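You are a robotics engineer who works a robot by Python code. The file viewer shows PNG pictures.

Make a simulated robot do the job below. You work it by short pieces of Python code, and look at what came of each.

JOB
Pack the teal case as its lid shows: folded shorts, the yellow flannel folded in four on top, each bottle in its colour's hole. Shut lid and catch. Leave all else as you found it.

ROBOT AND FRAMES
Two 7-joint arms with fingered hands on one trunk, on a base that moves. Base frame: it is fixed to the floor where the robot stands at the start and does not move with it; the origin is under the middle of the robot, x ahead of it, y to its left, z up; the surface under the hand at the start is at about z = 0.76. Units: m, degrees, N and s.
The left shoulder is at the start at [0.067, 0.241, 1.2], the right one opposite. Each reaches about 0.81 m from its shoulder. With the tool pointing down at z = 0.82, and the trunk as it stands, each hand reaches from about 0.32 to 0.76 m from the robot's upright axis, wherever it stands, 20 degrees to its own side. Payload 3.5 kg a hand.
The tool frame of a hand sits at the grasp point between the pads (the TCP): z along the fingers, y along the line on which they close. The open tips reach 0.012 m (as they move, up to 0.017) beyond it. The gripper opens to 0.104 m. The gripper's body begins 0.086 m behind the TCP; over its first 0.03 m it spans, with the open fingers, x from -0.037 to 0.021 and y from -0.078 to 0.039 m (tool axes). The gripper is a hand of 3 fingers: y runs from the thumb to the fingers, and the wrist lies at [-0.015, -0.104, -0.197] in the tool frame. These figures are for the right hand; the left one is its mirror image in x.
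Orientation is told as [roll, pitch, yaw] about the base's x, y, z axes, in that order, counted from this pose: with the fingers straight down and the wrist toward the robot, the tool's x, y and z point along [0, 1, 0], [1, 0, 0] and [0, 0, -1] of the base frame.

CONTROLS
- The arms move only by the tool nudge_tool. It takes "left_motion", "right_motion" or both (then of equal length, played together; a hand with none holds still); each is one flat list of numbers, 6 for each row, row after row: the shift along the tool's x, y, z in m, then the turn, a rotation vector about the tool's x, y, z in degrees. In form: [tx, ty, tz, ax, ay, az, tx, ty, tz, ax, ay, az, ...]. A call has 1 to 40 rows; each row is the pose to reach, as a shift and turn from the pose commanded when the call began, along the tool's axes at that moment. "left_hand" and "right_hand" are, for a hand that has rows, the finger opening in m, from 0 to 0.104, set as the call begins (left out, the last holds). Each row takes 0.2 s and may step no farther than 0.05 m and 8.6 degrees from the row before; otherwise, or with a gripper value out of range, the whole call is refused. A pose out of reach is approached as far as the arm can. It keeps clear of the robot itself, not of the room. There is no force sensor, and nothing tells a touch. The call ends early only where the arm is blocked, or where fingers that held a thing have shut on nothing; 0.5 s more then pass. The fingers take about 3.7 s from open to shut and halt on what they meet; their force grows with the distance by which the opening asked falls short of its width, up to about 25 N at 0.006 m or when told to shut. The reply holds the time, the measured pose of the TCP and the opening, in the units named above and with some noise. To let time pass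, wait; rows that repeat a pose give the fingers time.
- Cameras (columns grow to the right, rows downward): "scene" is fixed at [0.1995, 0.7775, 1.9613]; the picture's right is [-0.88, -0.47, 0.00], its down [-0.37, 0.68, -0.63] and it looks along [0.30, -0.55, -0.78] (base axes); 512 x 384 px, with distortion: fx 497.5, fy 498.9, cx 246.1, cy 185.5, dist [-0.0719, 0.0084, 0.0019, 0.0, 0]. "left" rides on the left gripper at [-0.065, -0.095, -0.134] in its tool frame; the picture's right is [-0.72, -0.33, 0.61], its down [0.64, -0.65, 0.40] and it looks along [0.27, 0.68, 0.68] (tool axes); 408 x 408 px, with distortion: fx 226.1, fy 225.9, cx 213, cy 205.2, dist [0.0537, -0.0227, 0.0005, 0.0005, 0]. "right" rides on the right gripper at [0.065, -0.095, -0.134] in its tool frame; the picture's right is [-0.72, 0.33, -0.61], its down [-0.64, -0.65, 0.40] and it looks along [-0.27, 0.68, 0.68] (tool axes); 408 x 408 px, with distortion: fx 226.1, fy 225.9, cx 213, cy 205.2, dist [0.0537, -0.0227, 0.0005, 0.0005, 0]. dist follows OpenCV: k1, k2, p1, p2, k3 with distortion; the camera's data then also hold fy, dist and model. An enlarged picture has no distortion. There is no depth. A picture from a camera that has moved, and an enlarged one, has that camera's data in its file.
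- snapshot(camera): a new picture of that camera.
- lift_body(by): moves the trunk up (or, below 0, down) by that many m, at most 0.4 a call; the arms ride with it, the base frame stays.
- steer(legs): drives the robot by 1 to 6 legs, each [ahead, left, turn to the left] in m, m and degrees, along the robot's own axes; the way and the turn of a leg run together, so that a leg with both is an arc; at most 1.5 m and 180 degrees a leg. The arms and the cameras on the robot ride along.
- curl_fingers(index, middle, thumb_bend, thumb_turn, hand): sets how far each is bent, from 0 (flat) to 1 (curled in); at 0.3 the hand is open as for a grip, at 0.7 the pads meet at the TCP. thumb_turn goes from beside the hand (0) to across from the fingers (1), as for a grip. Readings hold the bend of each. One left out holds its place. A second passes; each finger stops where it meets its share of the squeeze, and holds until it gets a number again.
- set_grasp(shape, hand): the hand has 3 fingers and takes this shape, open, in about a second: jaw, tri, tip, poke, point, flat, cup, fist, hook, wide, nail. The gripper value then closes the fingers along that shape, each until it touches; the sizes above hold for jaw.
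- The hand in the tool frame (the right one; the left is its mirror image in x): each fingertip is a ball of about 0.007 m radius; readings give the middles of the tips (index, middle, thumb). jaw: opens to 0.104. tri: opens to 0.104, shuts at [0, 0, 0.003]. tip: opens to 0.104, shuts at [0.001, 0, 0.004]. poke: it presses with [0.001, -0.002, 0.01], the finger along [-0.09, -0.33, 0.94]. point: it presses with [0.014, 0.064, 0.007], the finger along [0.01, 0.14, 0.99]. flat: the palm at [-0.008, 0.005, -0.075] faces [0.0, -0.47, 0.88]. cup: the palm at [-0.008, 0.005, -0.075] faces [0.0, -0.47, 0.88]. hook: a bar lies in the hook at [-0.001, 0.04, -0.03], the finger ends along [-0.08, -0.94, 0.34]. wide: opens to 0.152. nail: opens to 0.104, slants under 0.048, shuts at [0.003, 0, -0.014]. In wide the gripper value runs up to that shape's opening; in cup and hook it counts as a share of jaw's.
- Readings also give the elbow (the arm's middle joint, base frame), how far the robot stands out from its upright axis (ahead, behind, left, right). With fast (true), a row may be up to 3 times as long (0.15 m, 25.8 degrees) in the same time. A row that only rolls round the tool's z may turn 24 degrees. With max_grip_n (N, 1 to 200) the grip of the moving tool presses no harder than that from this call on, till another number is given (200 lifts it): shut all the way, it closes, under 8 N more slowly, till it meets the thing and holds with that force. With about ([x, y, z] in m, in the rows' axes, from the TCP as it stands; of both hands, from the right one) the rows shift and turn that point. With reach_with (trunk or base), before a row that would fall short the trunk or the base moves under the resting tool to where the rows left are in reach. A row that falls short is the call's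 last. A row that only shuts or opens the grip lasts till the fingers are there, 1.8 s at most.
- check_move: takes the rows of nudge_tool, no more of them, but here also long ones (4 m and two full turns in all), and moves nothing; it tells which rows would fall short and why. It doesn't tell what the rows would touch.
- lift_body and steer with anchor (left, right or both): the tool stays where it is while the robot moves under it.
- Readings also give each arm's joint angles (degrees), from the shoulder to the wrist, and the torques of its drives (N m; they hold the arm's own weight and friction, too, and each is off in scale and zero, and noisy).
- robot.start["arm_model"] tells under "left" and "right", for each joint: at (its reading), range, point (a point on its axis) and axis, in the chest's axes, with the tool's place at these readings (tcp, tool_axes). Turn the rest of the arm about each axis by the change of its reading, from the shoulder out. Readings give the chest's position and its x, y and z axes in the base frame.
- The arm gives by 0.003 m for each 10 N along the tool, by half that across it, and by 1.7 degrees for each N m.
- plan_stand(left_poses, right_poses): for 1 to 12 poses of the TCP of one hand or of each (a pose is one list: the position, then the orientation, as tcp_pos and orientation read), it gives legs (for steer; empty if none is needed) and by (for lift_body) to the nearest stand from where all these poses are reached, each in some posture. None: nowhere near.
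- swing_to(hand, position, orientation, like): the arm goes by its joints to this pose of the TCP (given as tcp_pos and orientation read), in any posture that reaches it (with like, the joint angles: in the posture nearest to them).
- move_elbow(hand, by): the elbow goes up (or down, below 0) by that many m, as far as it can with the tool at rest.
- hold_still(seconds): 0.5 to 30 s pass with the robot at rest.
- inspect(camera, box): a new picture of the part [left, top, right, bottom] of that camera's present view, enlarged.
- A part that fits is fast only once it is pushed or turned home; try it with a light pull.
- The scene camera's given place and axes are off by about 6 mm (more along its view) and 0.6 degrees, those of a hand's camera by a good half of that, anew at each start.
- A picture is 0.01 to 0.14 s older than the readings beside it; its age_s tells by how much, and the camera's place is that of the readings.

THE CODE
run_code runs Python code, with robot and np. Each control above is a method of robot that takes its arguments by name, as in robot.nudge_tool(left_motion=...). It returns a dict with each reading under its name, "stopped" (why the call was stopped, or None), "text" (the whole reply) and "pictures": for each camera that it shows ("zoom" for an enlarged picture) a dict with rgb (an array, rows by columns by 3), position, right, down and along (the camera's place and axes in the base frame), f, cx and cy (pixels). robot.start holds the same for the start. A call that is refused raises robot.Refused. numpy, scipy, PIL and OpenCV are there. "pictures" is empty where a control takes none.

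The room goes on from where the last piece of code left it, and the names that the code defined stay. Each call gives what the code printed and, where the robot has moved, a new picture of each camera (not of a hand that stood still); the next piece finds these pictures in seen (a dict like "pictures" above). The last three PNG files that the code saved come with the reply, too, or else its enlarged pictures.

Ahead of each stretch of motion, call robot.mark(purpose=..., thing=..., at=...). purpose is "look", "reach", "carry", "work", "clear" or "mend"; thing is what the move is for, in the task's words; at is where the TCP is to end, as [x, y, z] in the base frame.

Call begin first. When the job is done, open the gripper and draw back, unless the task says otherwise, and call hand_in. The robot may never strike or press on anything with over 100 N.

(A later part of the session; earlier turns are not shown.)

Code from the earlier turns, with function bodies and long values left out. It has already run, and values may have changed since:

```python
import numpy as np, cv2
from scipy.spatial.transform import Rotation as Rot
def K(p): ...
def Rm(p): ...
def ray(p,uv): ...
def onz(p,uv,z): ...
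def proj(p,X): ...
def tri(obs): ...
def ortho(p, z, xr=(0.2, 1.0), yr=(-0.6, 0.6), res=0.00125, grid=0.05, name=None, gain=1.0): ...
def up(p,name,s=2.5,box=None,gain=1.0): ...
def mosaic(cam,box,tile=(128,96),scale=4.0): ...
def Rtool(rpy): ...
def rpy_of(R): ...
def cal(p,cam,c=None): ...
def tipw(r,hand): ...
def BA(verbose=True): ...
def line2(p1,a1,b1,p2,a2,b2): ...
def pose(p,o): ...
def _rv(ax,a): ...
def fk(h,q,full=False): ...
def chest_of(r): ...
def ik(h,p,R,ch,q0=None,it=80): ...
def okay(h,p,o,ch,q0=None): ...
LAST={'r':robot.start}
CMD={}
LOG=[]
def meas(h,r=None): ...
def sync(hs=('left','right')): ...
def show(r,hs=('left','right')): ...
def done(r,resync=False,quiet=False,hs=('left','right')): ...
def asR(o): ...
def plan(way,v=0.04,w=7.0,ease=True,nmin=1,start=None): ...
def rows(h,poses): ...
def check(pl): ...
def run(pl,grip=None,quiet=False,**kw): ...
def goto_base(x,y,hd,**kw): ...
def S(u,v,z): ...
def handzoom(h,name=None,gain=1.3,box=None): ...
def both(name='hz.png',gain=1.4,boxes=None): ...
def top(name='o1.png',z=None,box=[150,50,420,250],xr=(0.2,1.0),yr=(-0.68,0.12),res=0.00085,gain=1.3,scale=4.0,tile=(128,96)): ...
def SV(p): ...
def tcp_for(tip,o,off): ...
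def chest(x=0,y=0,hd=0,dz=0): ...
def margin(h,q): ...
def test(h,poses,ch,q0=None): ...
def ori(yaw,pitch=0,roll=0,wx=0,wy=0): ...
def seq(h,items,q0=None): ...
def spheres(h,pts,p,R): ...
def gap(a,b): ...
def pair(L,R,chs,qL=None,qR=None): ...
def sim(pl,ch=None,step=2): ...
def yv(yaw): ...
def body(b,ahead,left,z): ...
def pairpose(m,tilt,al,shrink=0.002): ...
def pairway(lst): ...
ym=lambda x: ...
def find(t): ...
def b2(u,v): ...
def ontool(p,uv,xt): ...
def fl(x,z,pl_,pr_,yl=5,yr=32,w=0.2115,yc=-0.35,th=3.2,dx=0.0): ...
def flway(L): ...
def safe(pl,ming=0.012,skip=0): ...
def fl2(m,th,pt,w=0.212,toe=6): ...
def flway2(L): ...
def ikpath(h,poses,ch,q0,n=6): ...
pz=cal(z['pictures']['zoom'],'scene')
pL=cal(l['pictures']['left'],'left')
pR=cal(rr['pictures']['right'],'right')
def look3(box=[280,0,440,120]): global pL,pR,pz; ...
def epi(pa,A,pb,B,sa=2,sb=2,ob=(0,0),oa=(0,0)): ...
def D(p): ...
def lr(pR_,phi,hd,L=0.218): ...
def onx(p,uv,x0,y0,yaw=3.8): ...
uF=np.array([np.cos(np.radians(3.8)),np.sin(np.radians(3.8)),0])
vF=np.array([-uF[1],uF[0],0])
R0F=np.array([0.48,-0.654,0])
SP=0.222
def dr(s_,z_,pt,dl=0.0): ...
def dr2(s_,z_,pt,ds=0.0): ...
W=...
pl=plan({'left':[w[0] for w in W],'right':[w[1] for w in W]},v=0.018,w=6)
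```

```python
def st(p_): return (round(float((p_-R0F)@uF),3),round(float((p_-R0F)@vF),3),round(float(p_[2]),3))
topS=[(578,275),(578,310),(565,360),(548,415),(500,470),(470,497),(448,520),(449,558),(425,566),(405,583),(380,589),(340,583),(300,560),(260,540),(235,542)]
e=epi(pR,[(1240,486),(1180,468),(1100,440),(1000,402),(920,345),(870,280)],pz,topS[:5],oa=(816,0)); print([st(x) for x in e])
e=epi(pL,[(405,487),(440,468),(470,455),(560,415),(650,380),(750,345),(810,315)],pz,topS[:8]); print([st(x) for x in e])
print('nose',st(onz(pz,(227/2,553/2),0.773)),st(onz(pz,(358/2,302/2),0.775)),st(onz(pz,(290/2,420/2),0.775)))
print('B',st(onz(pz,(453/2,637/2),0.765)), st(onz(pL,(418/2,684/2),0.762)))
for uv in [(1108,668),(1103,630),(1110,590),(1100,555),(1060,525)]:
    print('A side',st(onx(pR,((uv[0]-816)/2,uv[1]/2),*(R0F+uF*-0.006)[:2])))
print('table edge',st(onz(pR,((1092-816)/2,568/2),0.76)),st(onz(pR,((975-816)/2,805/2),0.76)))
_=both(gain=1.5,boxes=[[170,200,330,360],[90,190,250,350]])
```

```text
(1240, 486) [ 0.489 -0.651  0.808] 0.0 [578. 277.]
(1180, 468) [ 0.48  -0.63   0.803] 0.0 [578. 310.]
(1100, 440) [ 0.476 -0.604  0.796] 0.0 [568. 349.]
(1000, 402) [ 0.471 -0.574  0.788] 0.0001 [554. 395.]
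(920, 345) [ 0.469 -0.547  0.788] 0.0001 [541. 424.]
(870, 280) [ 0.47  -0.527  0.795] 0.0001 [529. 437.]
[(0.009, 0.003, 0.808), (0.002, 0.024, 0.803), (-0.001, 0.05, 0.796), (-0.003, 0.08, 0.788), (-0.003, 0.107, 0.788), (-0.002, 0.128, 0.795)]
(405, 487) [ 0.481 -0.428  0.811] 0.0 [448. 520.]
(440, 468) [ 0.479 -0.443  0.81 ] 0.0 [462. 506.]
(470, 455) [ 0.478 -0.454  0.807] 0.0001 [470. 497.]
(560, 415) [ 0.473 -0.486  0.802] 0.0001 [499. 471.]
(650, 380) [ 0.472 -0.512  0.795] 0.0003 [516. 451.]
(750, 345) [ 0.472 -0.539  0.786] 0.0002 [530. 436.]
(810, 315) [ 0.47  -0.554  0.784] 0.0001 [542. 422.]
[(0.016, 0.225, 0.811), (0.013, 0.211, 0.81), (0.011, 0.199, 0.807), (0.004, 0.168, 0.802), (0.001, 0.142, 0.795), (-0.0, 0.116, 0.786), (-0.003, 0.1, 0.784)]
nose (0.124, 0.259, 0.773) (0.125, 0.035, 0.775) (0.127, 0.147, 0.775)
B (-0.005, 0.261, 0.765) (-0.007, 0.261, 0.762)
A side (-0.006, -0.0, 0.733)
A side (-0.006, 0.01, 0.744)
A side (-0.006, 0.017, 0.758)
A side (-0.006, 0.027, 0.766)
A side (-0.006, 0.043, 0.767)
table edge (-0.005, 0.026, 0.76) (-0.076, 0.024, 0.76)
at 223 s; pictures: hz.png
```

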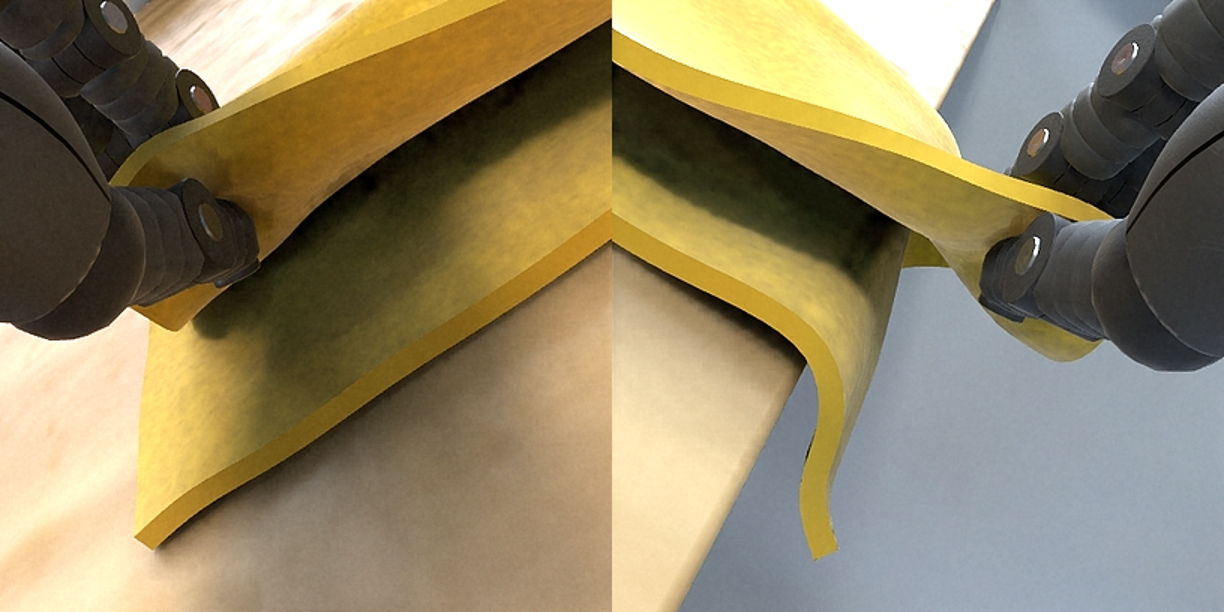

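```python
def P_(s_,t_,z_): return R0F+uF*s_+vF*t_+np.array([0,0,z_])
qR=np.array(LAST['r']['right_joint angles']); qL=np.array(LAST['r']['left_joint angles'])
b=LAST['r']['robot x, y, heading']
def osd(dy,pitch):
    # strip axis = +t, hand turned by dy about the closing axis, pitched about the s axis
    return ori(93.8,pitch)@Rot.from_euler('y',dy,degrees=True).as_matrix()
print(np.round(osd(25,-80),2)); print(np.round(osd(-25,-80),2))
for dz in [0.02,-0.05,-0.10,-0.15]:
    ch=chest(b[0],b[1],b[2],dz)
    for dy in [0,-20,-35]:
        for pt in [-70,-85]:
            Pp=[(P_(-0.02,-0.03,0.83),ori(7,-35,5)),(P_(0.03,-0.06,0.76),osd(dy,pt)),(P_(0.06,0.014,0.755),osd(dy,pt)),(P_(0.06,0.10,0.93),osd(dy,-40)),(P_(0.06,0.2,1.08),osd(dy,-15))]
            o=ikpath('right',Pp,ch,qR)
            print(dz,dy,pt,[(a[1],a[2]) for a in o],o[1][0],o[1][3],o[3][0])
```

```text
[[-0.88 -0.01 -0.48]
 [-0.48  0.17  0.86]
 [ 0.07  0.98 -0.16]]
[[-0.93 -0.01  0.36]
 [ 0.36  0.17  0.92]
 [-0.07  0.98 -0.16]]
0.02 0 -70 [(0.0853, 30.0), (0.088, 30.0), (0.0751, 27.5), (0.0417, 18.8)] [68, 22, -145, 61, -107, -77, 170] [0.32, -0.9, 1.07] [97, 9, -86, 64, -56, 54, 133]
0.02 0 -85 [(0.1195, 31.3), (0.12, 32.0), (0.091, 30.1), (0.0417, 18.8)] [68, 22, -145, 62, -108, -86, 170] [0.32, -0.9, 1.06] [97, 9, -86, 64, -56, 54, 133]
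0.02 -20 -70 [(0.0573, 17.6), (0.059, 17.7), (0.0442, 14.3), (0.0079, 3.6)] [64, 19, -145, 53, -98, -81, 170] [0.31, -0.89, 1.04] [110, 16, -105, 87, -71, 24, 150]
0.02 -20 -85 [(0.0807, 22.5), (0.0819, 22.9), (0.0611, 18.3), (0.0079, 3.6)] [60, 17, -145, 51, -93, -92, 170] [0.3, -0.88, 1.03] [110, 16, -105, 87, -71, 24, 150]
0.02 -35 -70 [(0.0361, 9.8), (0.0383, 10.1), (0.0213, 6.0), (0.0001, 0.0)] [58, 15, -145, 44, -89, -85, 170] [0.3, -0.87, 1.02] [135, 1, -139, 100, -36, -15, 133]
0.02 -35 -85 [(0.061, 16.6), (0.058, 16.9), (0.0365, 11.5), (0.0001, 0.0)] [56, 13, -145, 44, -83, -94, 170] [0.29, -0.86, 1.01] [135, 1, -140, 100, -37, -15, 134]
-0.05 0 -70 [(0.0697, 26.2), (0.0694, 26.1), (0.0602, 23.8), (0.0405, 18.2)] [79, 26, -145, 72, -110, -78, 170] [0.36, -0.92, 1.03] [109, 11, -85, 70, -54, 55, 141]
-0.05 0 -85 [(0.0976, 26.7), (0.0972, 28.2), (0.0721, 25.7), (0.0405, 18.2)] [73, 23, -145, 65, -109, -92, 170] [0.35, -0.9, 1.0] [109, 11, -85, 70, -54, 55, 141]
-0.05 -20 -70 [(0.0374, 12.9), (0.037, 12.7), (0.0264, 9.7), (0.0063, 2.8)] [75, 24, -145, 66, -102, -83, 170] [0.35, -0.91, 1.01] [121, 18, -100, 91, -71, 30, 156]
-0.05 -20 -85 [(0.0563, 16.8), (0.0562, 16.8), (0.0392, 12.9), (0.0063, 2.8)] [70, 21, -145, 61, -97, -95, 170] [0.34, -0.89, 0.98] [121, 18, -100, 91, -71, 30, 156]
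-0.05 -35 -70 [(0.0126, 3.9), (0.0123, 3.8), (0.0001, 0.0), (0.0001, 0.0)] [70, 20, -145, 57, -94, -88, 170] [0.34, -0.89, 0.99] [150, 4, -136, 104, -34, -8, 137]
-0.05 -35 -85 [(0.0329, 9.2), (0.0388, 10.1), (0.0142, 4.3), (0.0001, 0.0)] [67, 16, -145, 55, -84, -100, 170] [0.34, -0.87, 0.97] [150, 4, -136, 104, -35, -8, 139]
-0.1 0 -70 [(0.0623, 24.5), (0.0617, 24.2), (0.0536, 21.8), (0.0001, 0.0)] [87, 30, -145, 81, -111, -77, 170] [0.38, -0.94, 1.0] [116, 12, -82, 71, -54, 59, 146]
-0.1 0 -85 [(0.0754, 25.3), (0.075, 25.2), (0.0623, 23.1), (0.0001, 0.0)] [81, 25, -145, 73, -110, -93, 170] [0.37, -0.92, 0.97] [116, 12, -82, 71, -54, 59, 146]
-0.1 -20 -70 [(0.0282, 10.5), (0.0275, 10.2), (0.0183, 7.1), (0.0061, 2.7)] [85, 28, -145, 76, -104, -81, 170] [0.37, -0.93, 0.99] [129, 18, -98, 92, -66, 34, 157]
-0.1 -20 -85 [(0.0424, 13.5), (0.0419, 13.3), (0.0275, 9.6), (0.0061, 2.7)] [78, 24, -145, 70, -100, -96, 170] [0.37, -0.91, 0.96] [129, 18, -98, 92, -66, 34, 157]
-0.1 -35 -70 [(0.0017, 0.6), (0.0009, 0.3), (0.0001, 0.0), (0.0001, 0.0)] [80, 27, -142, 70, -100, -85, 170] [0.37, -0.92, 0.97] [158, 7, -132, 104, -33, -2, 140]
-0.1 -35 -85 [(0.0172, 5.1), (0.0166, 4.9), (0.0008, 0.3), (0.0001, 0.0)] [75, 21, -145, 65, -91, -100, 170] [0.36, -0.9, 0.94] [158, 7, -132, 104, -35, -2, 142]
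-0.15 0 -70 [(0.0592, 23.4), (0.0581, 23.0), (0.05, 20.4), (0.0002, 0.0)] [96, 33, -145, 90, -112, -75, 170] [0.39, -0.95, 0.98] [124, 11, -79, 69, -53, 63, 150]
-0.15 0 -85 [(0.0666, 23.4), (0.0659, 23.2), (0.0555, 21.1), (0.0002, 0.0)] [89, 28, -145, 81, -112, -92, 170] [0.39, -0.93, 0.95] [124, 11, -79, 69, -53, 63, 150]
-0.15 -20 -70 [(0.0235, 9.1), (0.0223, 8.6), (0.0134, 5.4), (0.0062, 2.7)] [94, 33, -145, 87, -106, -78, 170] [0.39, -0.95, 0.97] [136, 18, -94, 90, -63, 40, 159]
-0.15 -20 -85 [(0.0323, 10.9), (0.0315, 10.6), (0.0193, 7.1), (0.0062, 2.7)] [87, 28, -145, 80, -102, -95, 170] [0.39, -0.93, 0.94] [136, 18, -94, 90, -63, 40, 159]
-0.15 -35 -70 [(0.0216, 2.3), (0.0003, 0.0), (0.0001, 0.0), (0.0001, 0.0)] [84, 40, -128, 87, -111, -71, 166] [0.36, -0.98, 0.94] [167, 8, -130, 103, -14, 6, 125]
-0.15 -35 -85 [(0.0186, 2.2), (0.0048, 1.5), (0.0001, 0.0), (0.0001, 0.0)] [84, 26, -145, 76, -94, -98, 170] [0.39, -0.92, 0.92] [165, 10, -127, 103, -37, 7, 146]
at 223 s; pictures: none, as the robot has not moved
```

```python
for dz in [0.02,-0.06,-0.12]:
    ch=chest(b[0],b[1],b[2],dz)
    for dy in [0,-20,-35]:
        for pt in [-70,-85]:
            Pp=[(P_(-0.02,-0.03,0.83),ori(7,-25,5)),(P_(0.0,-0.05,0.83),ori(60,-5,0)),(P_(0.03,-0.06,0.80),ori(95,-25,-5)),(P_(0.04,-0.06,0.76),osd(dy,pt)),(P_(0.06,0.014,0.755),osd(dy,pt)),(P_(0.06,0.10,0.93),osd(dy,-40)),(P_(0.06,0.2,1.08),osd(dy,-15))]
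            o=ikpath('right',Pp,ch,[62,35,-100,110,0,-75,100],n=8)
            print(dz,dy,pt,[(a[1],a[2]) for a in o],o[1][0],o[3][0],o[3][3],o[5][0])
```

```text
0.02 0 -70 [(0.0001, 0.0), (0.0001, 0.0), (0.0725, 10.5), (0.0754, 11.0), (0.0585, 8.5), (0.0416, 8.5)] [79, 33, -126, 57, 9, 54, 48] [52, 8, -116, 6, 36, 95, 43] [0.29, -0.83, 1.0] [101, -20, -141, 4, 12, 80, 106]
0.02 0 -85 [(0.0001, 0.0), (0.0001, 0.0), (0.0994, 14.3), (0.102, 14.9), (0.0812, 11.9), (0.0416, 8.5)] [79, 33, -126, 57, 9, 54, 48] [48, 7, -121, 5, 52, 103, 43] [0.27, -0.82, 0.99] [101, -20, -145, 4, 16, 80, 105]
0.02 -20 -70 [(0.0001, 0.0), (0.0001, 0.0), (0.0434, 6.4), (0.0466, 6.8), (0.0631, 12.7), (0.0805, 16.1)] [79, 33, -126, 57, 9, 54, 48] [47, 8, -104, 5, 37, 90, 31] [0.27, -0.82, 0.99] [101, -21, -91, 4, -43, 72, 100]
0.02 -20 -85 [(0.0001, 0.0), (0.0001, 0.0), (0.0689, 10.2), (0.0725, 10.7), (0.0631, 12.7), (0.0805, 16.1)] [79, 33, -126, 57, 9, 54, 48] [44, 7, -101, 6, 44, 96, 33] [0.26, -0.82, 0.98] [101, -21, -91, 4, -43, 72, 100]
0.02 -35 -70 [(0.0001, 0.0), (0.0001, 0.0), (0.0263, 4.0), (0.0303, 4.5), (0.0854, 16.7), (0.1108, 21.0)] [79, 33, -126, 57, 9, 54, 48] [43, 6, -96, 4, 40, 87, 20] [0.26, -0.81, 0.98] [100, -21, -90, 4, -44, 65, 92]
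0.02 -35 -85 [(0.0001, 0.0), (0.0001, 0.0), (0.0503, 7.5), (0.0552, 8.2), (0.0854, 16.7), (0.1108, 21.0)] [79, 33, -126, 57, 9, 54, 48] [40, 4, -94, 5, 47, 93, 24] [0.24, -0.8, 0.97] [100, -21, -90, 4, -44, 65, 92]
-0.06 0 -70 [(0.0001, 0.0), (0.0001, 0.1), (0.0248, 3.5), (0.0275, 4.0), (0.0117, 1.7), (0.0001, 0.0)] [95, 47, -123, 82, -2, 44, 59] [62, 14, -114, 17, 34, 97, 45] [0.33, -0.85, 0.94] [140, -1, -139, 70, 24, 46, 99]
-0.06 0 -85 [(0.0001, 0.0), (0.0001, 0.1), (0.0457, 7.7), (0.0518, 7.6), (0.057, 11.6), (0.0617, 12.6)] [95, 47, -123, 82, -2, 44, 59] [56, 8, -116, 7, 48, 108, 47] [0.31, -0.82, 0.92] [115, -21, -145, 4, 18, 87, 113]
-0.06 -20 -70 [(0.0001, 0.0), (0.0001, 0.1), (0.0002, 0.0), (0.0002, 0.0), (0.0001, 0.0), (0.0001, 0.0)] [95, 47, -123, 82, -2, 44, 59] [55, 19, -95, 28, 29, 85, 30] [0.31, -0.88, 0.93] [150, 2, -139, 91, 37, 19, 76]
-0.06 -20 -85 [(0.0001, 0.0), (0.0001, 0.1), (0.0181, 2.6), (0.0216, 3.2), (0.0934, 19.1), (0.1, 20.4)] [95, 47, -123, 82, -2, 44, 59] [51, 7, -99, 6, 43, 102, 36] [0.3, -0.82, 0.9] [115, -21, -90, 4, -42, 80, 108]
-0.06 -35 -70 [(0.0001, 0.0), (0.0001, 0.1), (0.0002, 0.0), (0.0002, 0.0), (0.0001, 0.0), (0.0, 0.0)] [95, 47, -123, 82, -2, 44, 59] [49, 29, -88, 51, 35, 70, 10] [0.28, -0.93, 0.92] [104, 19, -79, 104, 64, -47, -3]
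-0.06 -35 -85 [(0.0001, 0.0), (0.0001, 0.1), (0.0002, 0.0), (0.0022, 0.5), (0.1185, 24.0), (0.1292, 25.9)] [95, 47, -123, 82, -2, 44, 59] [47, 8, -86, 11, 40, 97, 25] [0.28, -0.82, 0.89] [116, -21, -90, 4, -44, 74, 101]
-0.12 0 -70 [(0.0221, 1.1), (0.0002, 0.0), (0.0001, 0.0), (0.0003, 0.0), (0.0, 0.0), (0.0001, 0.0)] [80, 58, -84, 95, 140, -48, -88] [55, 21, -54, 35, 161, -90, -119] [0.33, -0.89, 0.87] [122, 12, -86, 70, 132, -58, -34]
-0.12 0 -85 [(0.0221, 1.1), (0.0002, 0.0), (0.0098, 2.0), (0.0157, 2.1), (0.0002, 0.0), (0.0001, 0.0)] [80, 58, -84, 95, 140, -48, -88] [55, 11, -40, 18, 157, -106, -122] [0.34, -0.84, 0.86] [116, 11, -75, 70, 120, -64, -30]
-0.12 -20 -70 [(0.0221, 1.1), (0.0002, 0.0), (0.0001, 0.0), (0.0001, 0.0), (0.0002, 0.0), (0.0002, 0.0)] [80, 58, -84, 95, 140, -48, -88] [37, 28, -40, 65, 159, -65, -129] [0.26, -0.93, 0.83] [141, 16, -108, 91, 132, -29, -32]
-0.12 -20 -85 [(0.0221, 1.1), (0.0002, 0.0), (0.0001, 0.0), (0.0002, 0.0), (0.0002, 0.0), (0.0001, 0.0)] [80, 58, -84, 95, 140, -48, -88] [37, 16, -30, 46, 160, -84, -130] [0.27, -0.88, 0.82] [131, 18, -95, 91, 114, -38, -21]
-0.12 -35 -70 [(0.0221, 1.1), (0.0002, 0.0), (0.0001, 0.0), (0.0002, 0.0), (0.0002, 0.0), (0.0001, 0.1)] [80, 58, -84, 95, 140, -48, -88] [25, 26, -30, 77, 159, -53, -140] [0.21, -0.93, 0.81] [162, 8, -131, 104, 162, -1, -54]
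-0.12 -35 -85 [(0.0221, 1.1), (0.0002, 0.0), (0.0001, 0.0), (0.0002, 0.0), (0.0002, 0.0), (0.0001, 0.1)] [80, 58, -84, 95, 140, -48, -88] [25, 15, -21, 62, 159, -70, -138] [0.21, -0.88, 0.79] [162, 8, -131, 104, 162, -1, -54]
at 223 s; pictures: none, as the robot has not moved
```

```python
pLc,RL=CMD['left']; pRc,RR=CMD['right']
pl1={'left':[(pLc+uF*d+[0,0,dz_],RL) for d,dz_ in [(0,0),(0,0),(0,0),(-0.001,0),(-0.006,0.001),(-0.016,0.002),(-0.03,0.005)]],
     'right':[(pRc+uF*d+[0,0,dz_],RR) for d,dz_ in [(0,-0.002),(0,-0.005),(0,-0.008),(-0.001,-0.009),(-0.006,-0.009),(-0.016,-0.008),(-0.03,-0.005)]]}
way={'left':[(pLc+uF*-0.05+[0,0.01,0.03],ori(0,-33,-4)),(body(b,0.46,0.21,0.93),ori(2,-25,-2)),(body(b,0.47,0.27,1.04),ori(3,-22,0))],
     'right':[(P_(-0.03,-0.02,0.815),ori(14,-29,5)),(P_(-0.01,-0.06,0.86),ori(55,-8,0)),(P_(0.02,-0.075,0.90),ori(82,-22,5))]}
pl2=plan(way,v=0.04,w=7,start={'left':pl1['left'][-1],'right':pl1['right'][-1]},ease=True)
pl={h:pl1[h]+pl2[h] for h in pl1}
if safe(pl):
    robot.mark(purpose='clear',thing='yellow flannel',at=way['right'][-1][0].round(3).tolist())
    r=run(pl,grip={'left':0.04,'right':0.06})
    look3([270,40,430,160])
```

```text
min gap 0.095 at 0 elbow z min {'left': np.float64(1.036), 'right': np.float64(1.044)}
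21 rows: every row is in reach
left fingertips at the last pose, as now bent (base frame): [[0.463, -0.292, 1.037], [0.461, -0.274, 1.036], [0.45, -0.284, 1.033]]
right fingertips at the last pose, as now bent (base frame): [[0.497, -0.723, 0.898], [0.513, -0.724, 0.897], [0.503, -0.734, 0.894]]
t 227.3 stopped None base [0.0034, -0.5809, 3.2] chest [0.044, -0.5739, 1.2221]
  left [0.4573, -0.2855, 1.0403] [-0.2, -22.4, 3.2] gap 0.0401 bend [0.55, 0.55, 0.55, 1.0] 
     tips [[-0.005, 0.0273, 0.0044], [0.0107, 0.0273, 0.0037], [-0.0006, -0.0284, 0.003]] 
     q [85.5, 75.3, -87.6, 142.1, 23.6, -68.6, 80.4] tq [10.0, 1.82, 3.29, 0.95, -0.66, 0.06, -0.01] elb [0.136, -0.043, 1.201]
  right [0.5038, -0.7264, 0.9006] [4.9, -22.0, 81.9] gap 0.0606 bend [0.46, 0.47, 0.47, 1.0] 
     tips [[0.0062, 0.0382, 0.0041], [-0.0115, 0.0367, 0.0041], [0.0, -0.0377, 0.0029]] 
     q [96.8, 47.6, -126.7, 81.7, -1.9, 42.5, 73.9] tq [17.11, 0.61, 6.96, -1.04, 0.44, 0.37, 0.12] elb [0.309, -1.007, 1.204]
   err left [-0.3 -0.3  0.3]
   err right [-1.1  1.1  0.6]
at 227 s; pictures: scene, right, left, h.png, s.png
```

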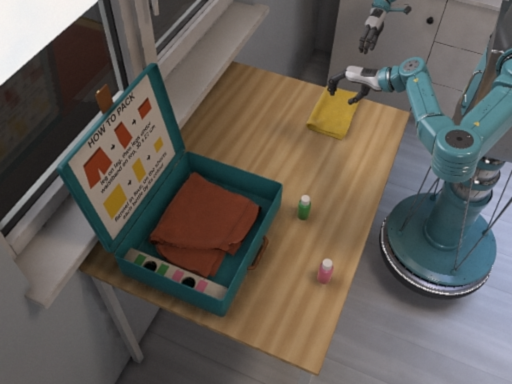

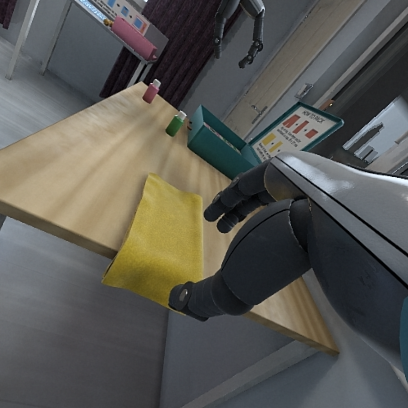

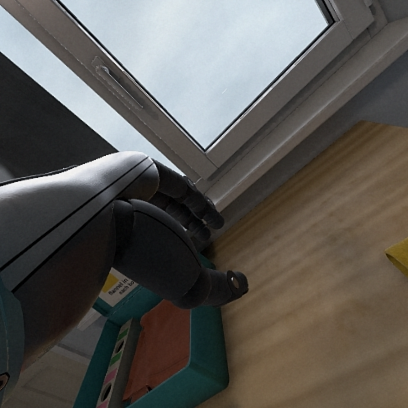

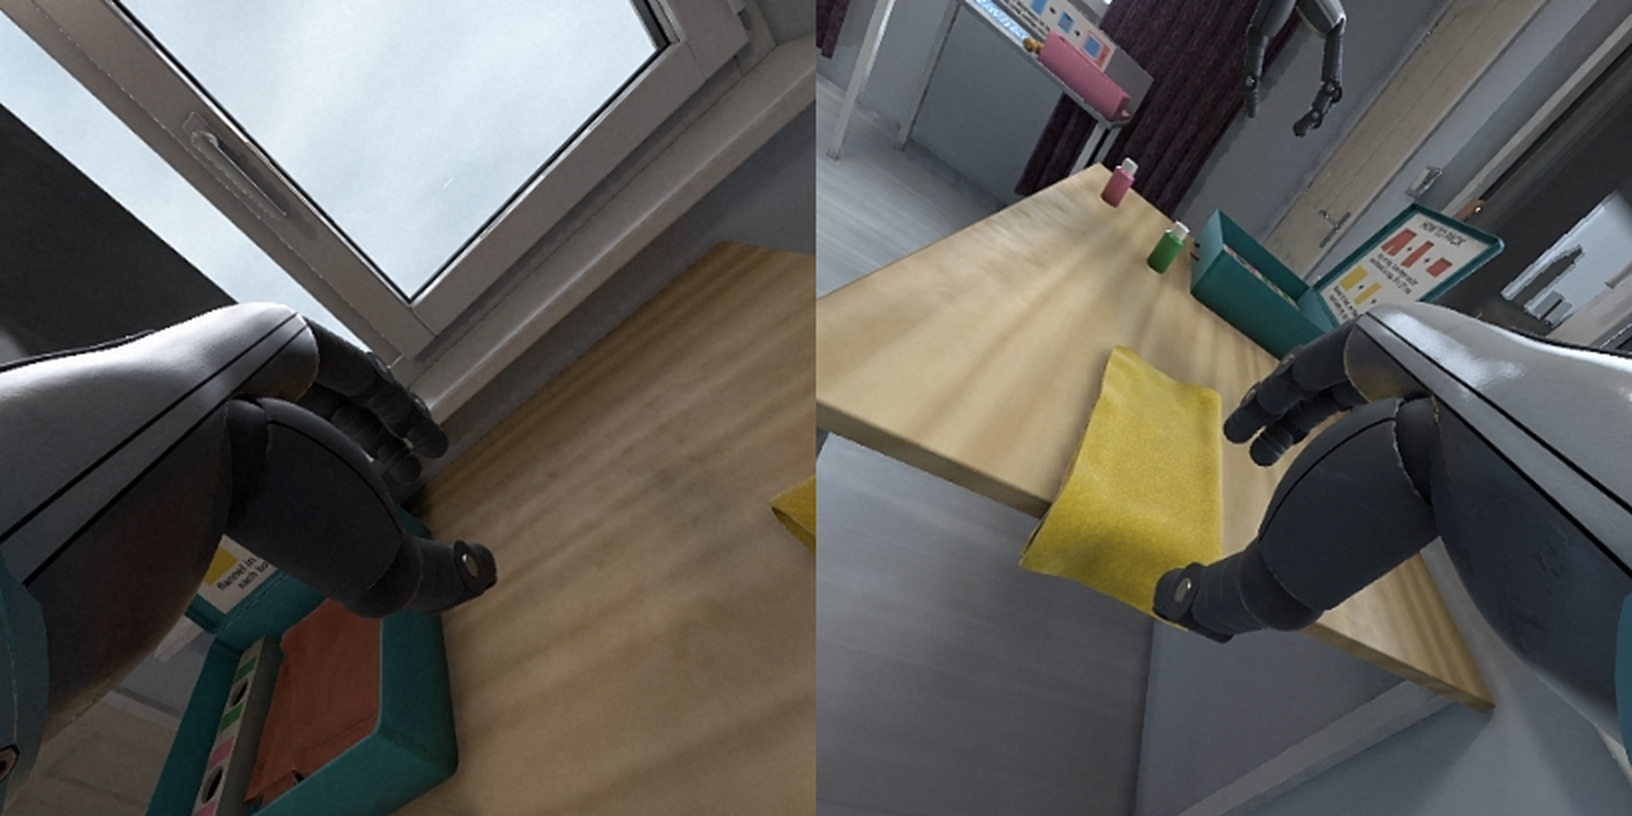

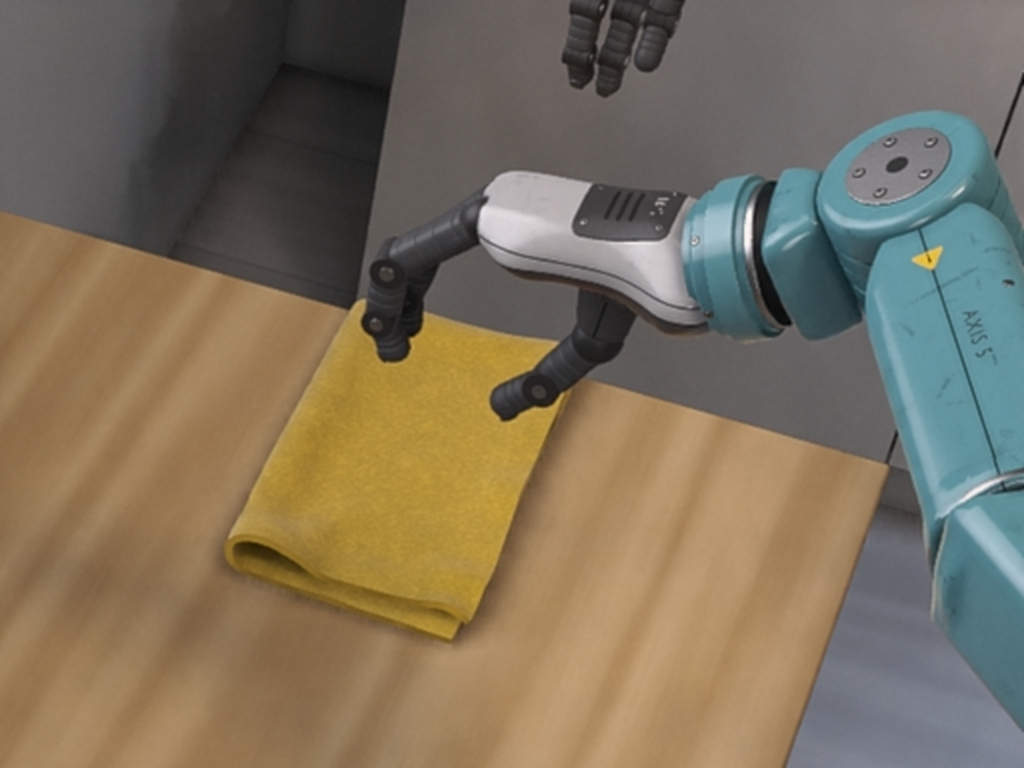

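```python
robot.mark(purpose='reach',thing='yellow flannel',at=P_(0.06,0.012,0.758).round(3).tolist())
r=robot.lift_body(by=-0.13); done(r)
b=LAST['r']['robot x, y, heading']
RG=osd(-22,-78)
pl=plan({'right':[(P_(0.035,-0.065,0.752),RG),(P_(0.06,0.012,0.745),RG)]},v=0.03,w=7)
print(safe(pl))
look3([270,40,430,160])
```

```text
t 229.4 stopped None base [0.0033, -0.581, 3.2] chest [0.0868, -0.5714, 1.0929]
  left [0.4726, -0.284, 0.8727] [-0.1, -17.1, 3.1] gap 0.0401 bend [0.55, 0.55, 0.55, 1.0] 
     tips [[-0.005, 0.0273, 0.0044], [0.0107, 0.0273, 0.0037], [-0.0006, -0.0284, 0.003]] 
     q [62.3, 74.7, -61.0, 143.9, 23.9, -71.9, 74.2] tq [9.01, 6.14, 2.99, 1.44, -0.58, 0.19, 0.01] elb [0.164, -0.041, 1.03]
  right [0.5038, -0.7268, 0.7716] [5.1, -22.3, 81.7] gap 0.0606 bend [0.46, 0.47, 0.47, 1.0] 
     tips [[0.0062, 0.0382, 0.0041], [-0.0115, 0.0367, 0.0041], [0.0, -0.0377, 0.0029]] 
     q [90.0, 58.8, -105.1, 93.9, -27.0, 39.5, 90.6] tq [14.21, 1.65, 8.4, -0.07, 0.53, 0.11, 0.08] elb [0.307, -1.044, 1.038]
min gap 0.414 at 0 elbow z min {'left': np.float64(1.082), 'right': np.float64(0.872)}
13 rows: right hand would fall short: row 7, 8, 9, 10, 11, 12, 13 (row 7: the arm is stretched; short by 0.004 m and 2.0 degrees; the last pose is in reach with the trunk moved by -0.15 m; with reach_with the robot looks for a place from which the rows are in reach)
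right fingertips at the last pose, as now bent (base frame): [[0.533, -0.624, 0.651], [0.549, -0.629, 0.652], [0.539, -0.642, 0.578]]
NOT RUN [0.414 0.428 0.44  0.452 0.463 0.474 0.476 0.471 0.464 0.458 0.453 0.446
 0.438]
False
at 229 s; pictures: scene, right, left, h.png, s.png
```

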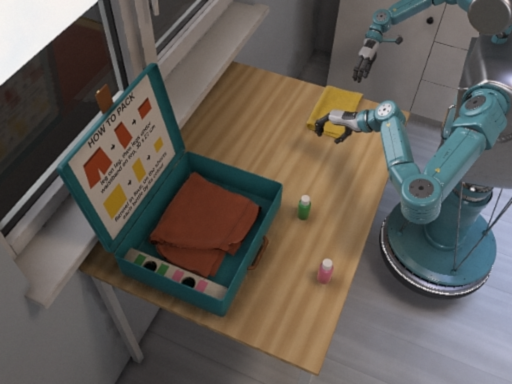

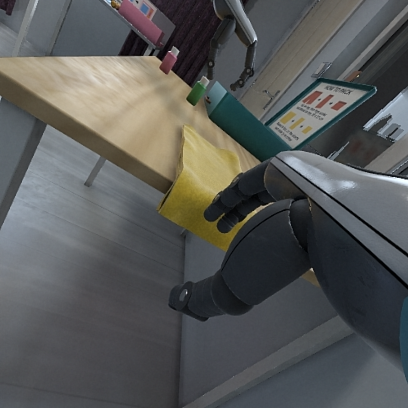

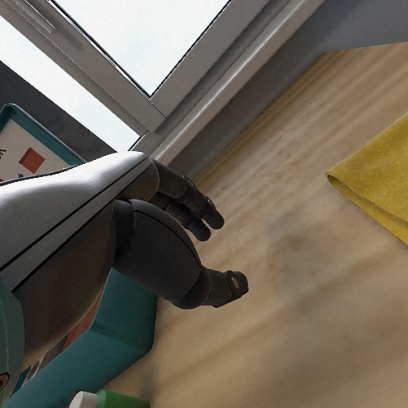

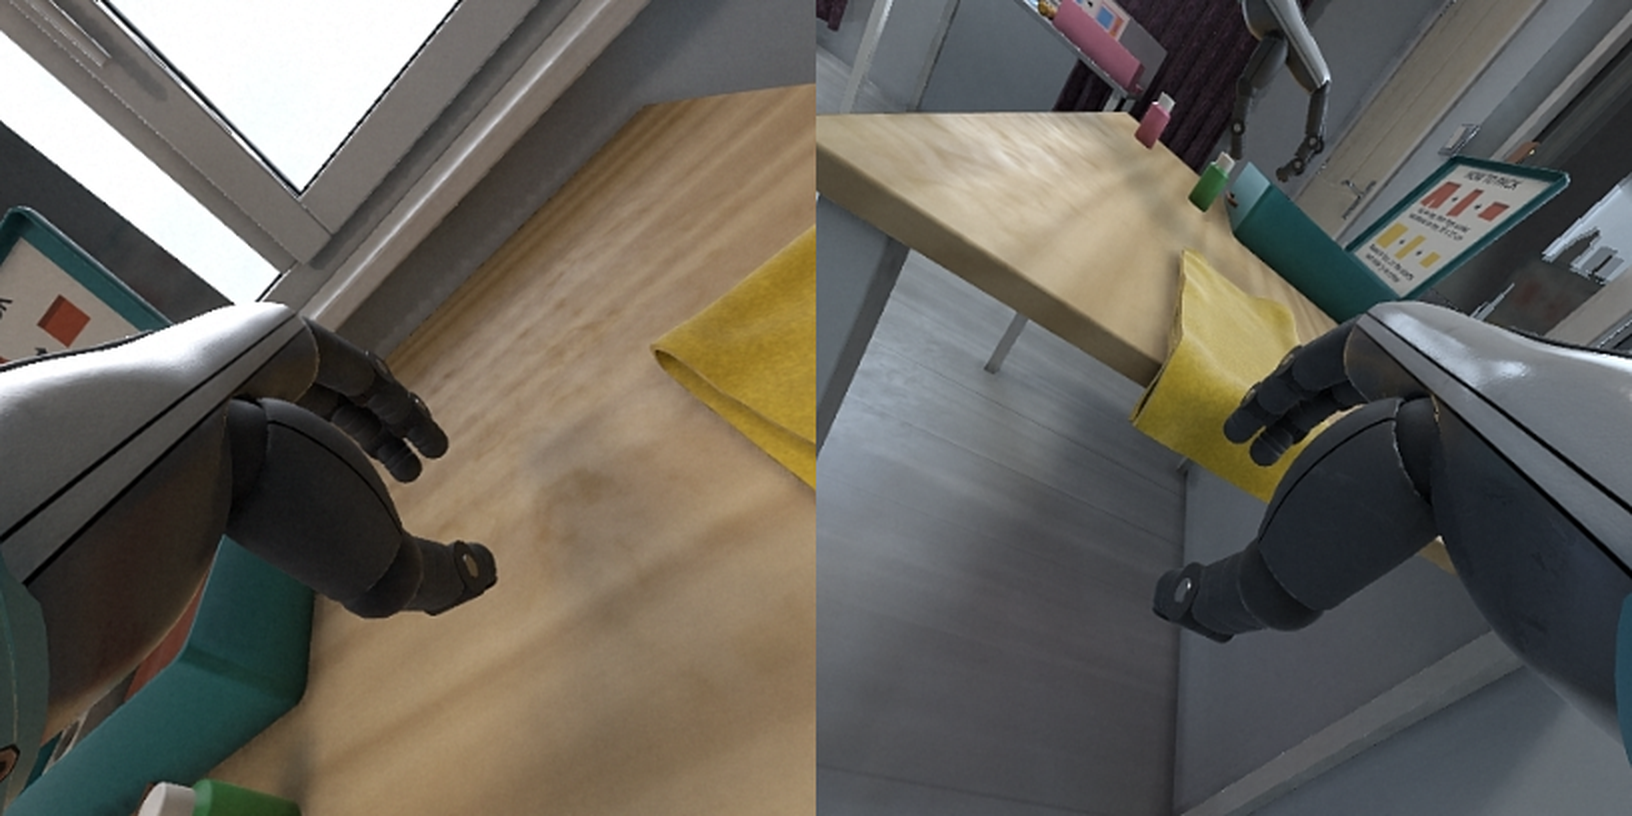

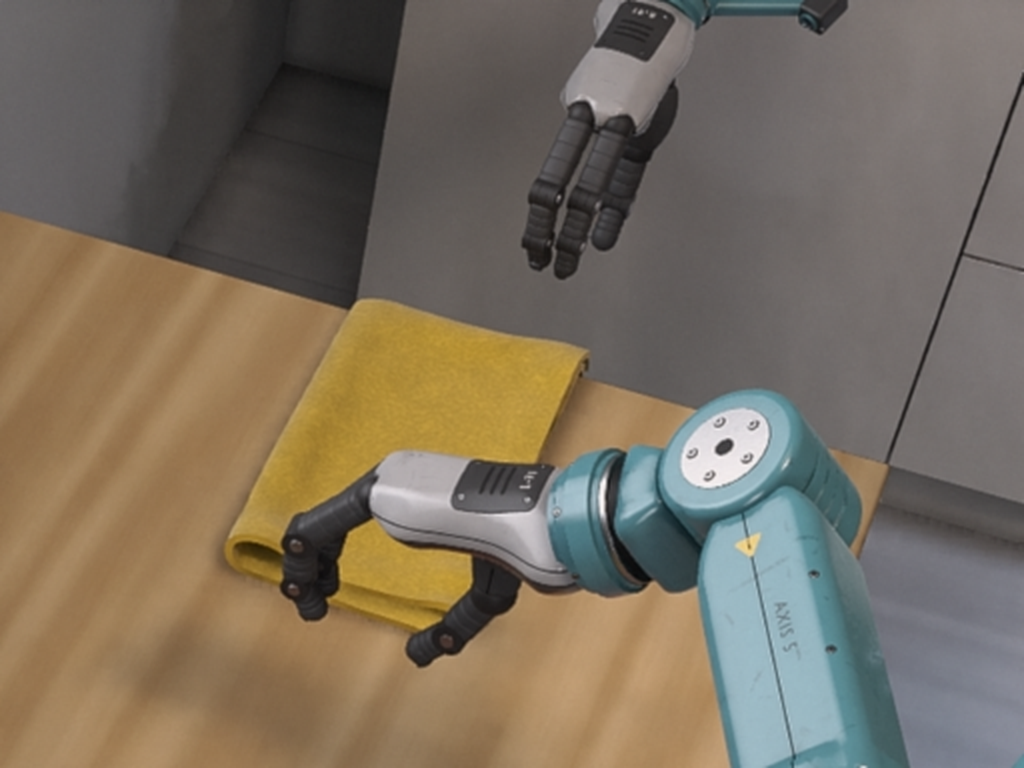

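```python
sync()
pR0=cal(LOG[-2]['pictures']['right'],'right')
x,e_=tri([(pR0,((1020-816)/2,565/2)),(pR,((1133-816)/2,424/2))]); print('corner',st(x),e_)
e=epi(pR,[(1160,440),(1200,462),(1240,484),(1270,502)],pR0,[(1020,565),(1060,575),(1100,590),(1150,612),(1185,630)],oa=(816,0),ob=(816,0)); print([st(x) for x in e])
# table underside at the edge
for uv in [(1147,388),(900,243)]:
    o,d=ray(pR,((uv[0]-816)/2,uv[1]/2)); k=(0.026-(o-R0F)@vF)/(d@vF); print('table lower edge',st(o+k*d))
pl=plan({'right':[(P_(0.035,-0.065,0.752),RG),(P_(0.06,0.012,0.745),RG)]},v=0.03,w=7)
print(safe(pl))
_=handzoom('right','hz.png',1.4,[130,110,290,270])
```

```text
Traceback (most recent call last):
  File "code134", line 2, in <module>
    pR0=cal(LOG[-2]['pictures']['right'],'right')
            ~~~~~~~~~~~~~~~~~~~^^^^^^^^^
KeyError: 'right'
at 229 s; pictures: none, as the robot has not moved
```

```python
print([ (e_['clock'],list(e_.get('pictures',{}).keys())) for e_ in LOG[-4:]])
def campose(r,h):
    # rebuild the hand camera's pose from a logged TCP reading
    p1=np.array(LAST['r'][h+'_tcp_pos']); R1=Rtool(LAST['r'][h+'_orientation'])
    p2=np.array(r[h+'_tcp_pos']); R2=Rtool(r[h+'_orientation'])
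    src=pR if h=='right' else pL; q=dict(src); T=R2@R1.T
    q['position']=p2+T@(np.array(src['position'])-p1)
    for k in ('right','down','along'): q[k]=T@np.array(src[k])
    return q
pR0=campose(LOG[-2],'right')
x,e_=tri([(pR0,((1020-816)/2,565/2)),(pR,((1133-816)/2,424/2))]); print('corner',st(x),e_)
e=epi(pR,[(1160,440),(1200,462),(1240,484),(1270,502)],pR0,[(1020,565),(1060,575),(1100,590),(1150,612),(1185,630)],oa=(816,0),ob=(816,0)); print([st(x) for x in e])
for uv in [(1147,388),(900,243)]:
    o,d=ray(pR,((uv[0]-816)/2,uv[1]/2)); k=(0.026-(o-R0F)@vF)/(d@vF); print('table lower edge',st(o+k*d))
pl=plan({'right':[(P_(0.035,-0.065,0.752),RG),(P_(0.06,0.012,0.745),RG)]},v=0.03,w=7)
print(safe(pl))
_=handzoom('right','hz.png',1.4,[130,110,290,270])
```

```text
[(219.4, []), (222.5, []), (227.3, []), (229.4, [])]
corner (-0.008, -0.009, 0.738) [0.0007 0.0007]
(1160, 440) [ 0.489 -0.658  0.735] 0.0001 [1045.  571.]
(1200, 462) [ 0.516 -0.654  0.734] 0.0 [1084.  584.]
(1240, 484) [ 0.544 -0.654  0.735] 0.0001 [1122.  600.]
(1270, 502) [ 0.566 -0.654  0.735] 0.0 [1150.  612.]
[(0.009, -0.005, 0.735), (0.036, -0.002, 0.734), (0.064, -0.004, 0.735), (0.086, -0.006, 0.735)]
table lower edge (-0.007, 0.026, 0.741)
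table lower edge (-0.135, 0.026, 0.74)
min gap 0.358 at 12 elbow z min {'left': np.float64(1.03), 'right': np.float64(0.867)}
13 rows: every row is in reach
right fingertips at the last pose, as now bent (base frame): [[0.534, -0.624, 0.779], [0.55, -0.63, 0.78], [0.54, -0.643, 0.706]]
True
at 229 s; pictures: scene, hz.png
```

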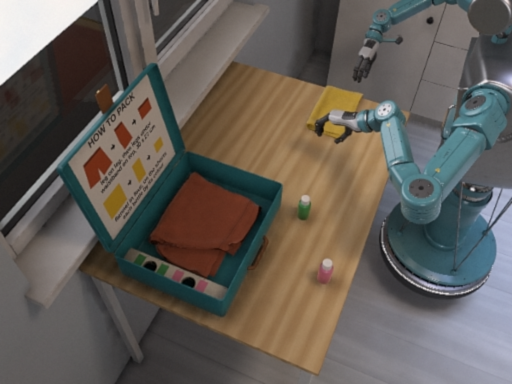

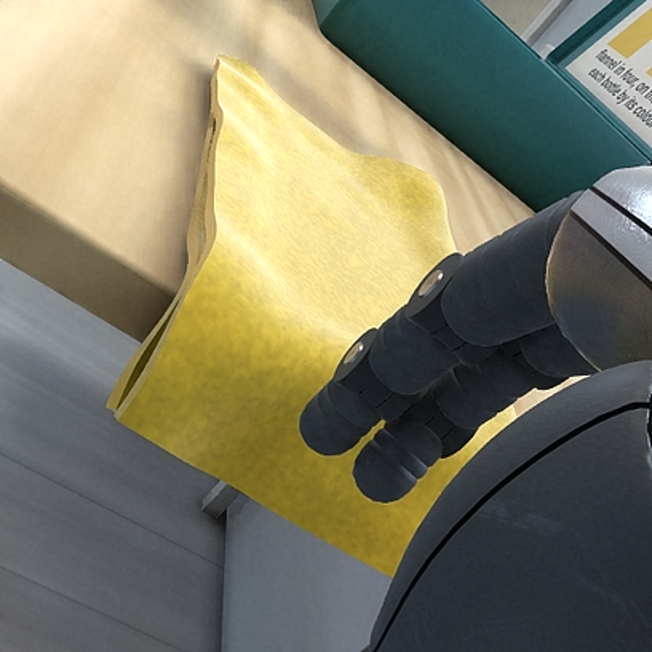

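```python
pl=plan({'right':[(P_(0.04,-0.06,0.753),osd(-20,-68)),(P_(0.052,-0.025,0.750),RG),(P_(0.06,0.016,0.750),RG)]},v=0.025,w=7)
if safe(pl):
    r=run(pl)
    print([st(x) for x in tipw(r,'right')])
    look3([290,50,410,140])
```

```text
min gap 0.352 at 11 elbow z min {'left': np.float64(1.03), 'right': np.float64(0.868)}
12 rows: every row is in reach
right fingertips at the last pose, as now bent (base frame): [[0.534, -0.62, 0.784], [0.55, -0.626, 0.785], [0.54, -0.639, 0.711]]
t 232.2 stopped None base [0.0034, -0.581, 3.2] chest [0.0876, -0.5714, 1.0926]
  right [0.5384, -0.6337, 0.749] [-21.5, -77.6, 93.7] gap 0.0606 bend [0.46, 0.47, 0.47, 1.0] 
     tips [[0.0062, 0.0382, 0.0041], [-0.0115, 0.0367, 0.0041], [0.0, -0.0377, 0.0029]] 
     q [48.5, 29.1, -70.7, 51.1, 13.9, 76.0, 32.1] tq [13.53, 3.05, 4.94, 1.46, 0.37, 0.47, 0.08] elb [0.294, -0.924, 0.866]
   err right [-0.4  0.4 -1. ]
[(0.055, 0.031, 0.785), (0.072, 0.024, 0.785), (0.061, 0.011, 0.712)]
at 232 s; pictures: scene, right, h.png, s.png
```

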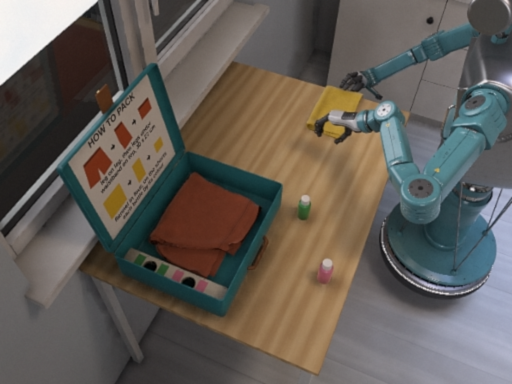

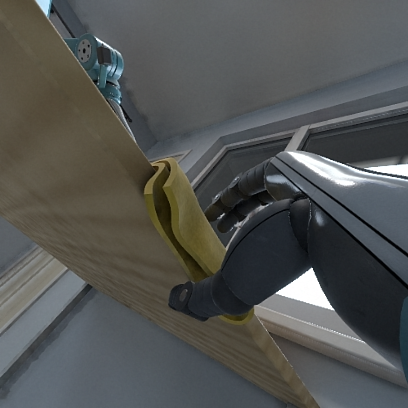

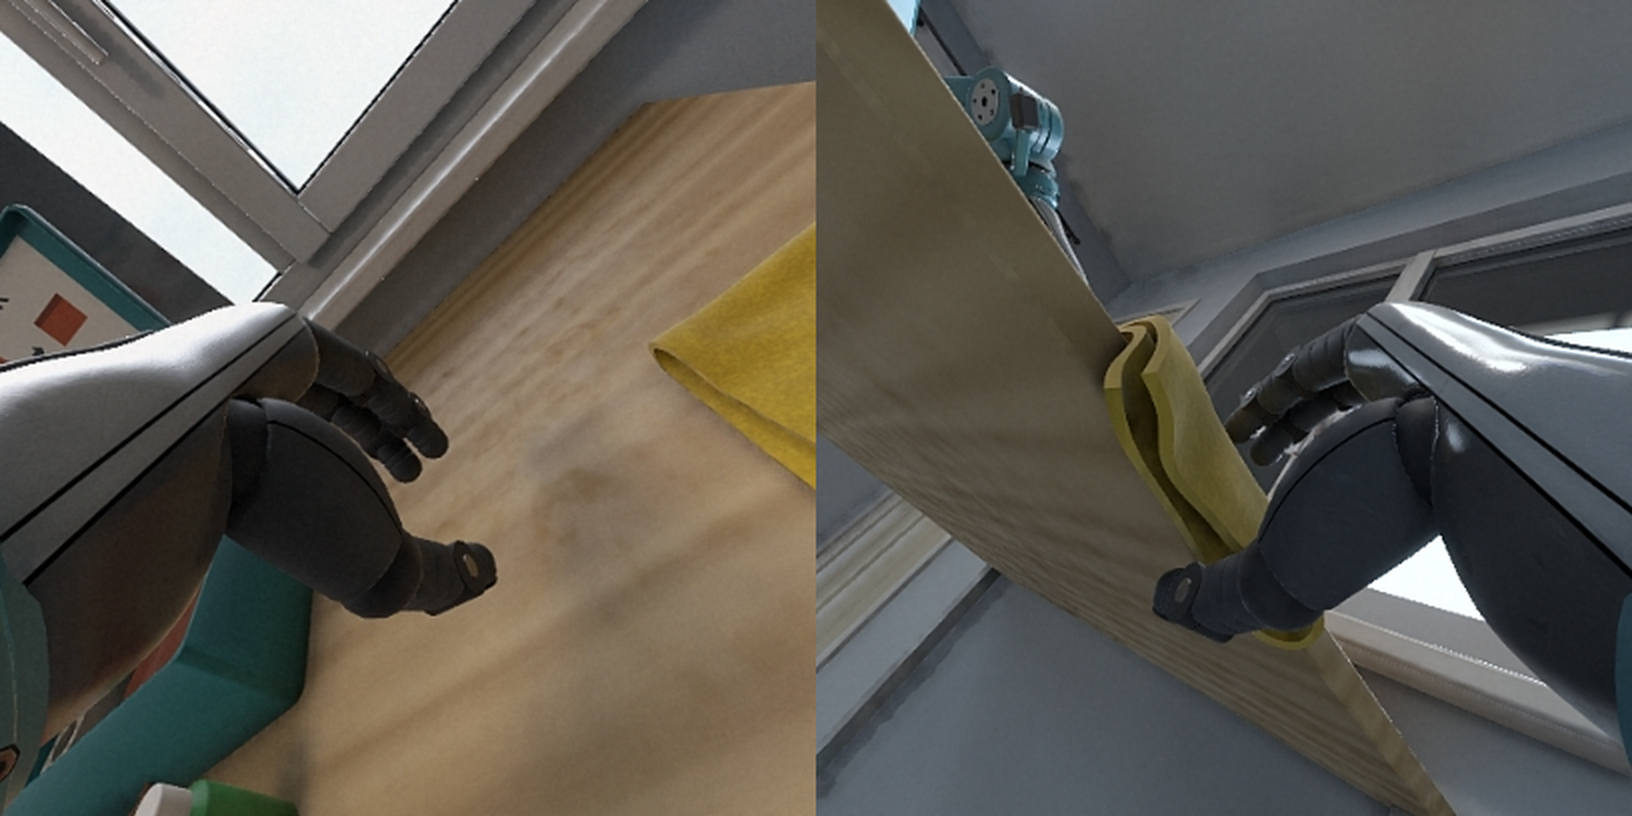

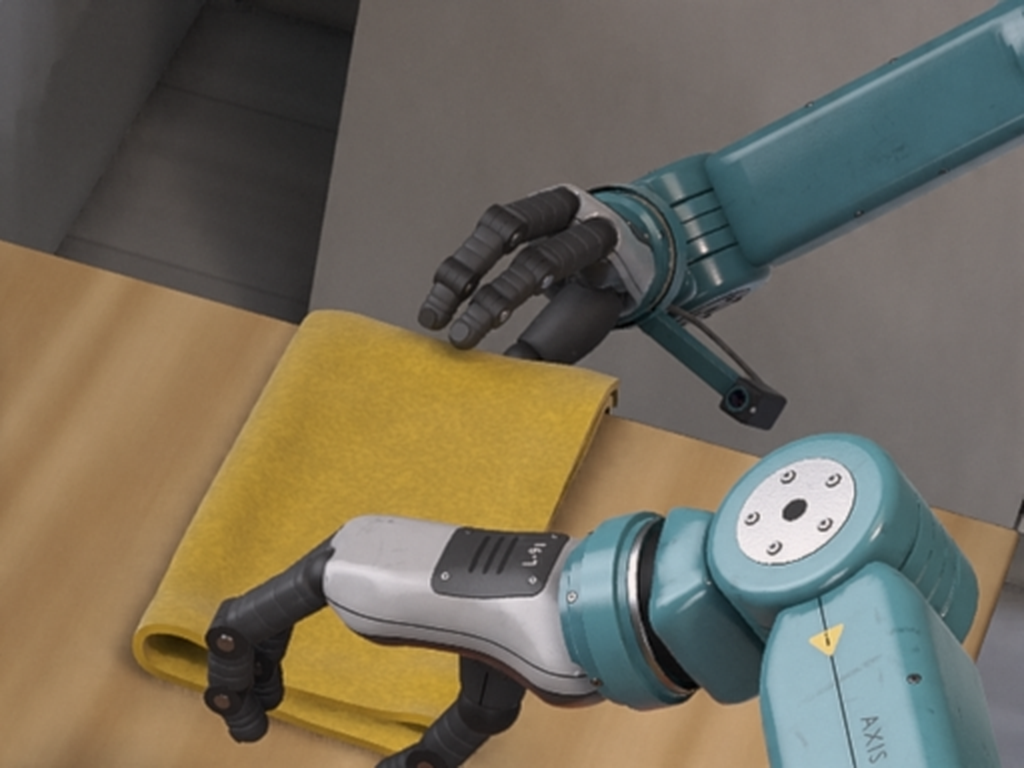

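```python
for uv in [(1108,385),(1125,450),(1190,545)]:
    print([st(onz(pR,((uv[0]-816)/2,uv[1]/2),zz)) for zz in (0.728,0.733)])
N=12
rowsR=[]
for i in range(1,N+1):
    f_=i/N
    gapi=max(0.06-0.028*0.2*i+0.007,0.006)      # expected opening
    th=-(gapi/2+0.0075)
    tt=0.0135-(RG@np.array([0,th,0.003]))@vF
    rowsR.append((P_(0.06,tt,0.750+0.022*min(1,i/7)),RG))
print([st(p) for p,_ in rowsR][::3])
r=run({'right':rowsR},grip={'right':0.0})
print([st(x) for x in tipw(r,'right')])
look3([290,50,410,140])
```

```text
[(-0.013, -0.008, 0.728), (-0.01, 0.002, 0.733)]
[(0.01, 0.008, 0.728), (0.016, 0.02, 0.733)]
[(0.059, 0.017, 0.728), (0.07, 0.029, 0.733)]
[(0.06, 0.019, 0.753), (0.06, 0.017, 0.763), (0.06, 0.015, 0.772), (0.06, 0.013, 0.772)]
t 235.1 stopped None base [0.0034, -0.5809, 3.2] chest [0.0875, -0.5714, 1.0927]
  right [0.539, -0.6374, 0.7707] [-21.2, -77.6, 93.5] gap 0.0 bend [0.69, 0.71, 0.7, 1.0] 
     tips [[0.0057, 0.0029, 0.004], [-0.0111, 0.0033, 0.0044], [-0.0001, -0.0145, 0.0048]] 
     q [48.6, 33.2, -69.8, 58.9, 14.4, 71.7, 32.8] tq [13.23, 3.14, 4.68, 1.07, 0.16, 0.19, 0.07] elb [0.29, -0.943, 0.875]
   err right [-0.  -0.3 -1.3]
[(0.056, 0.019, 0.772), (0.072, 0.013, 0.774), (0.062, 0.014, 0.756)]
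at 235 s; pictures: scene, right, h.png, s.png
```

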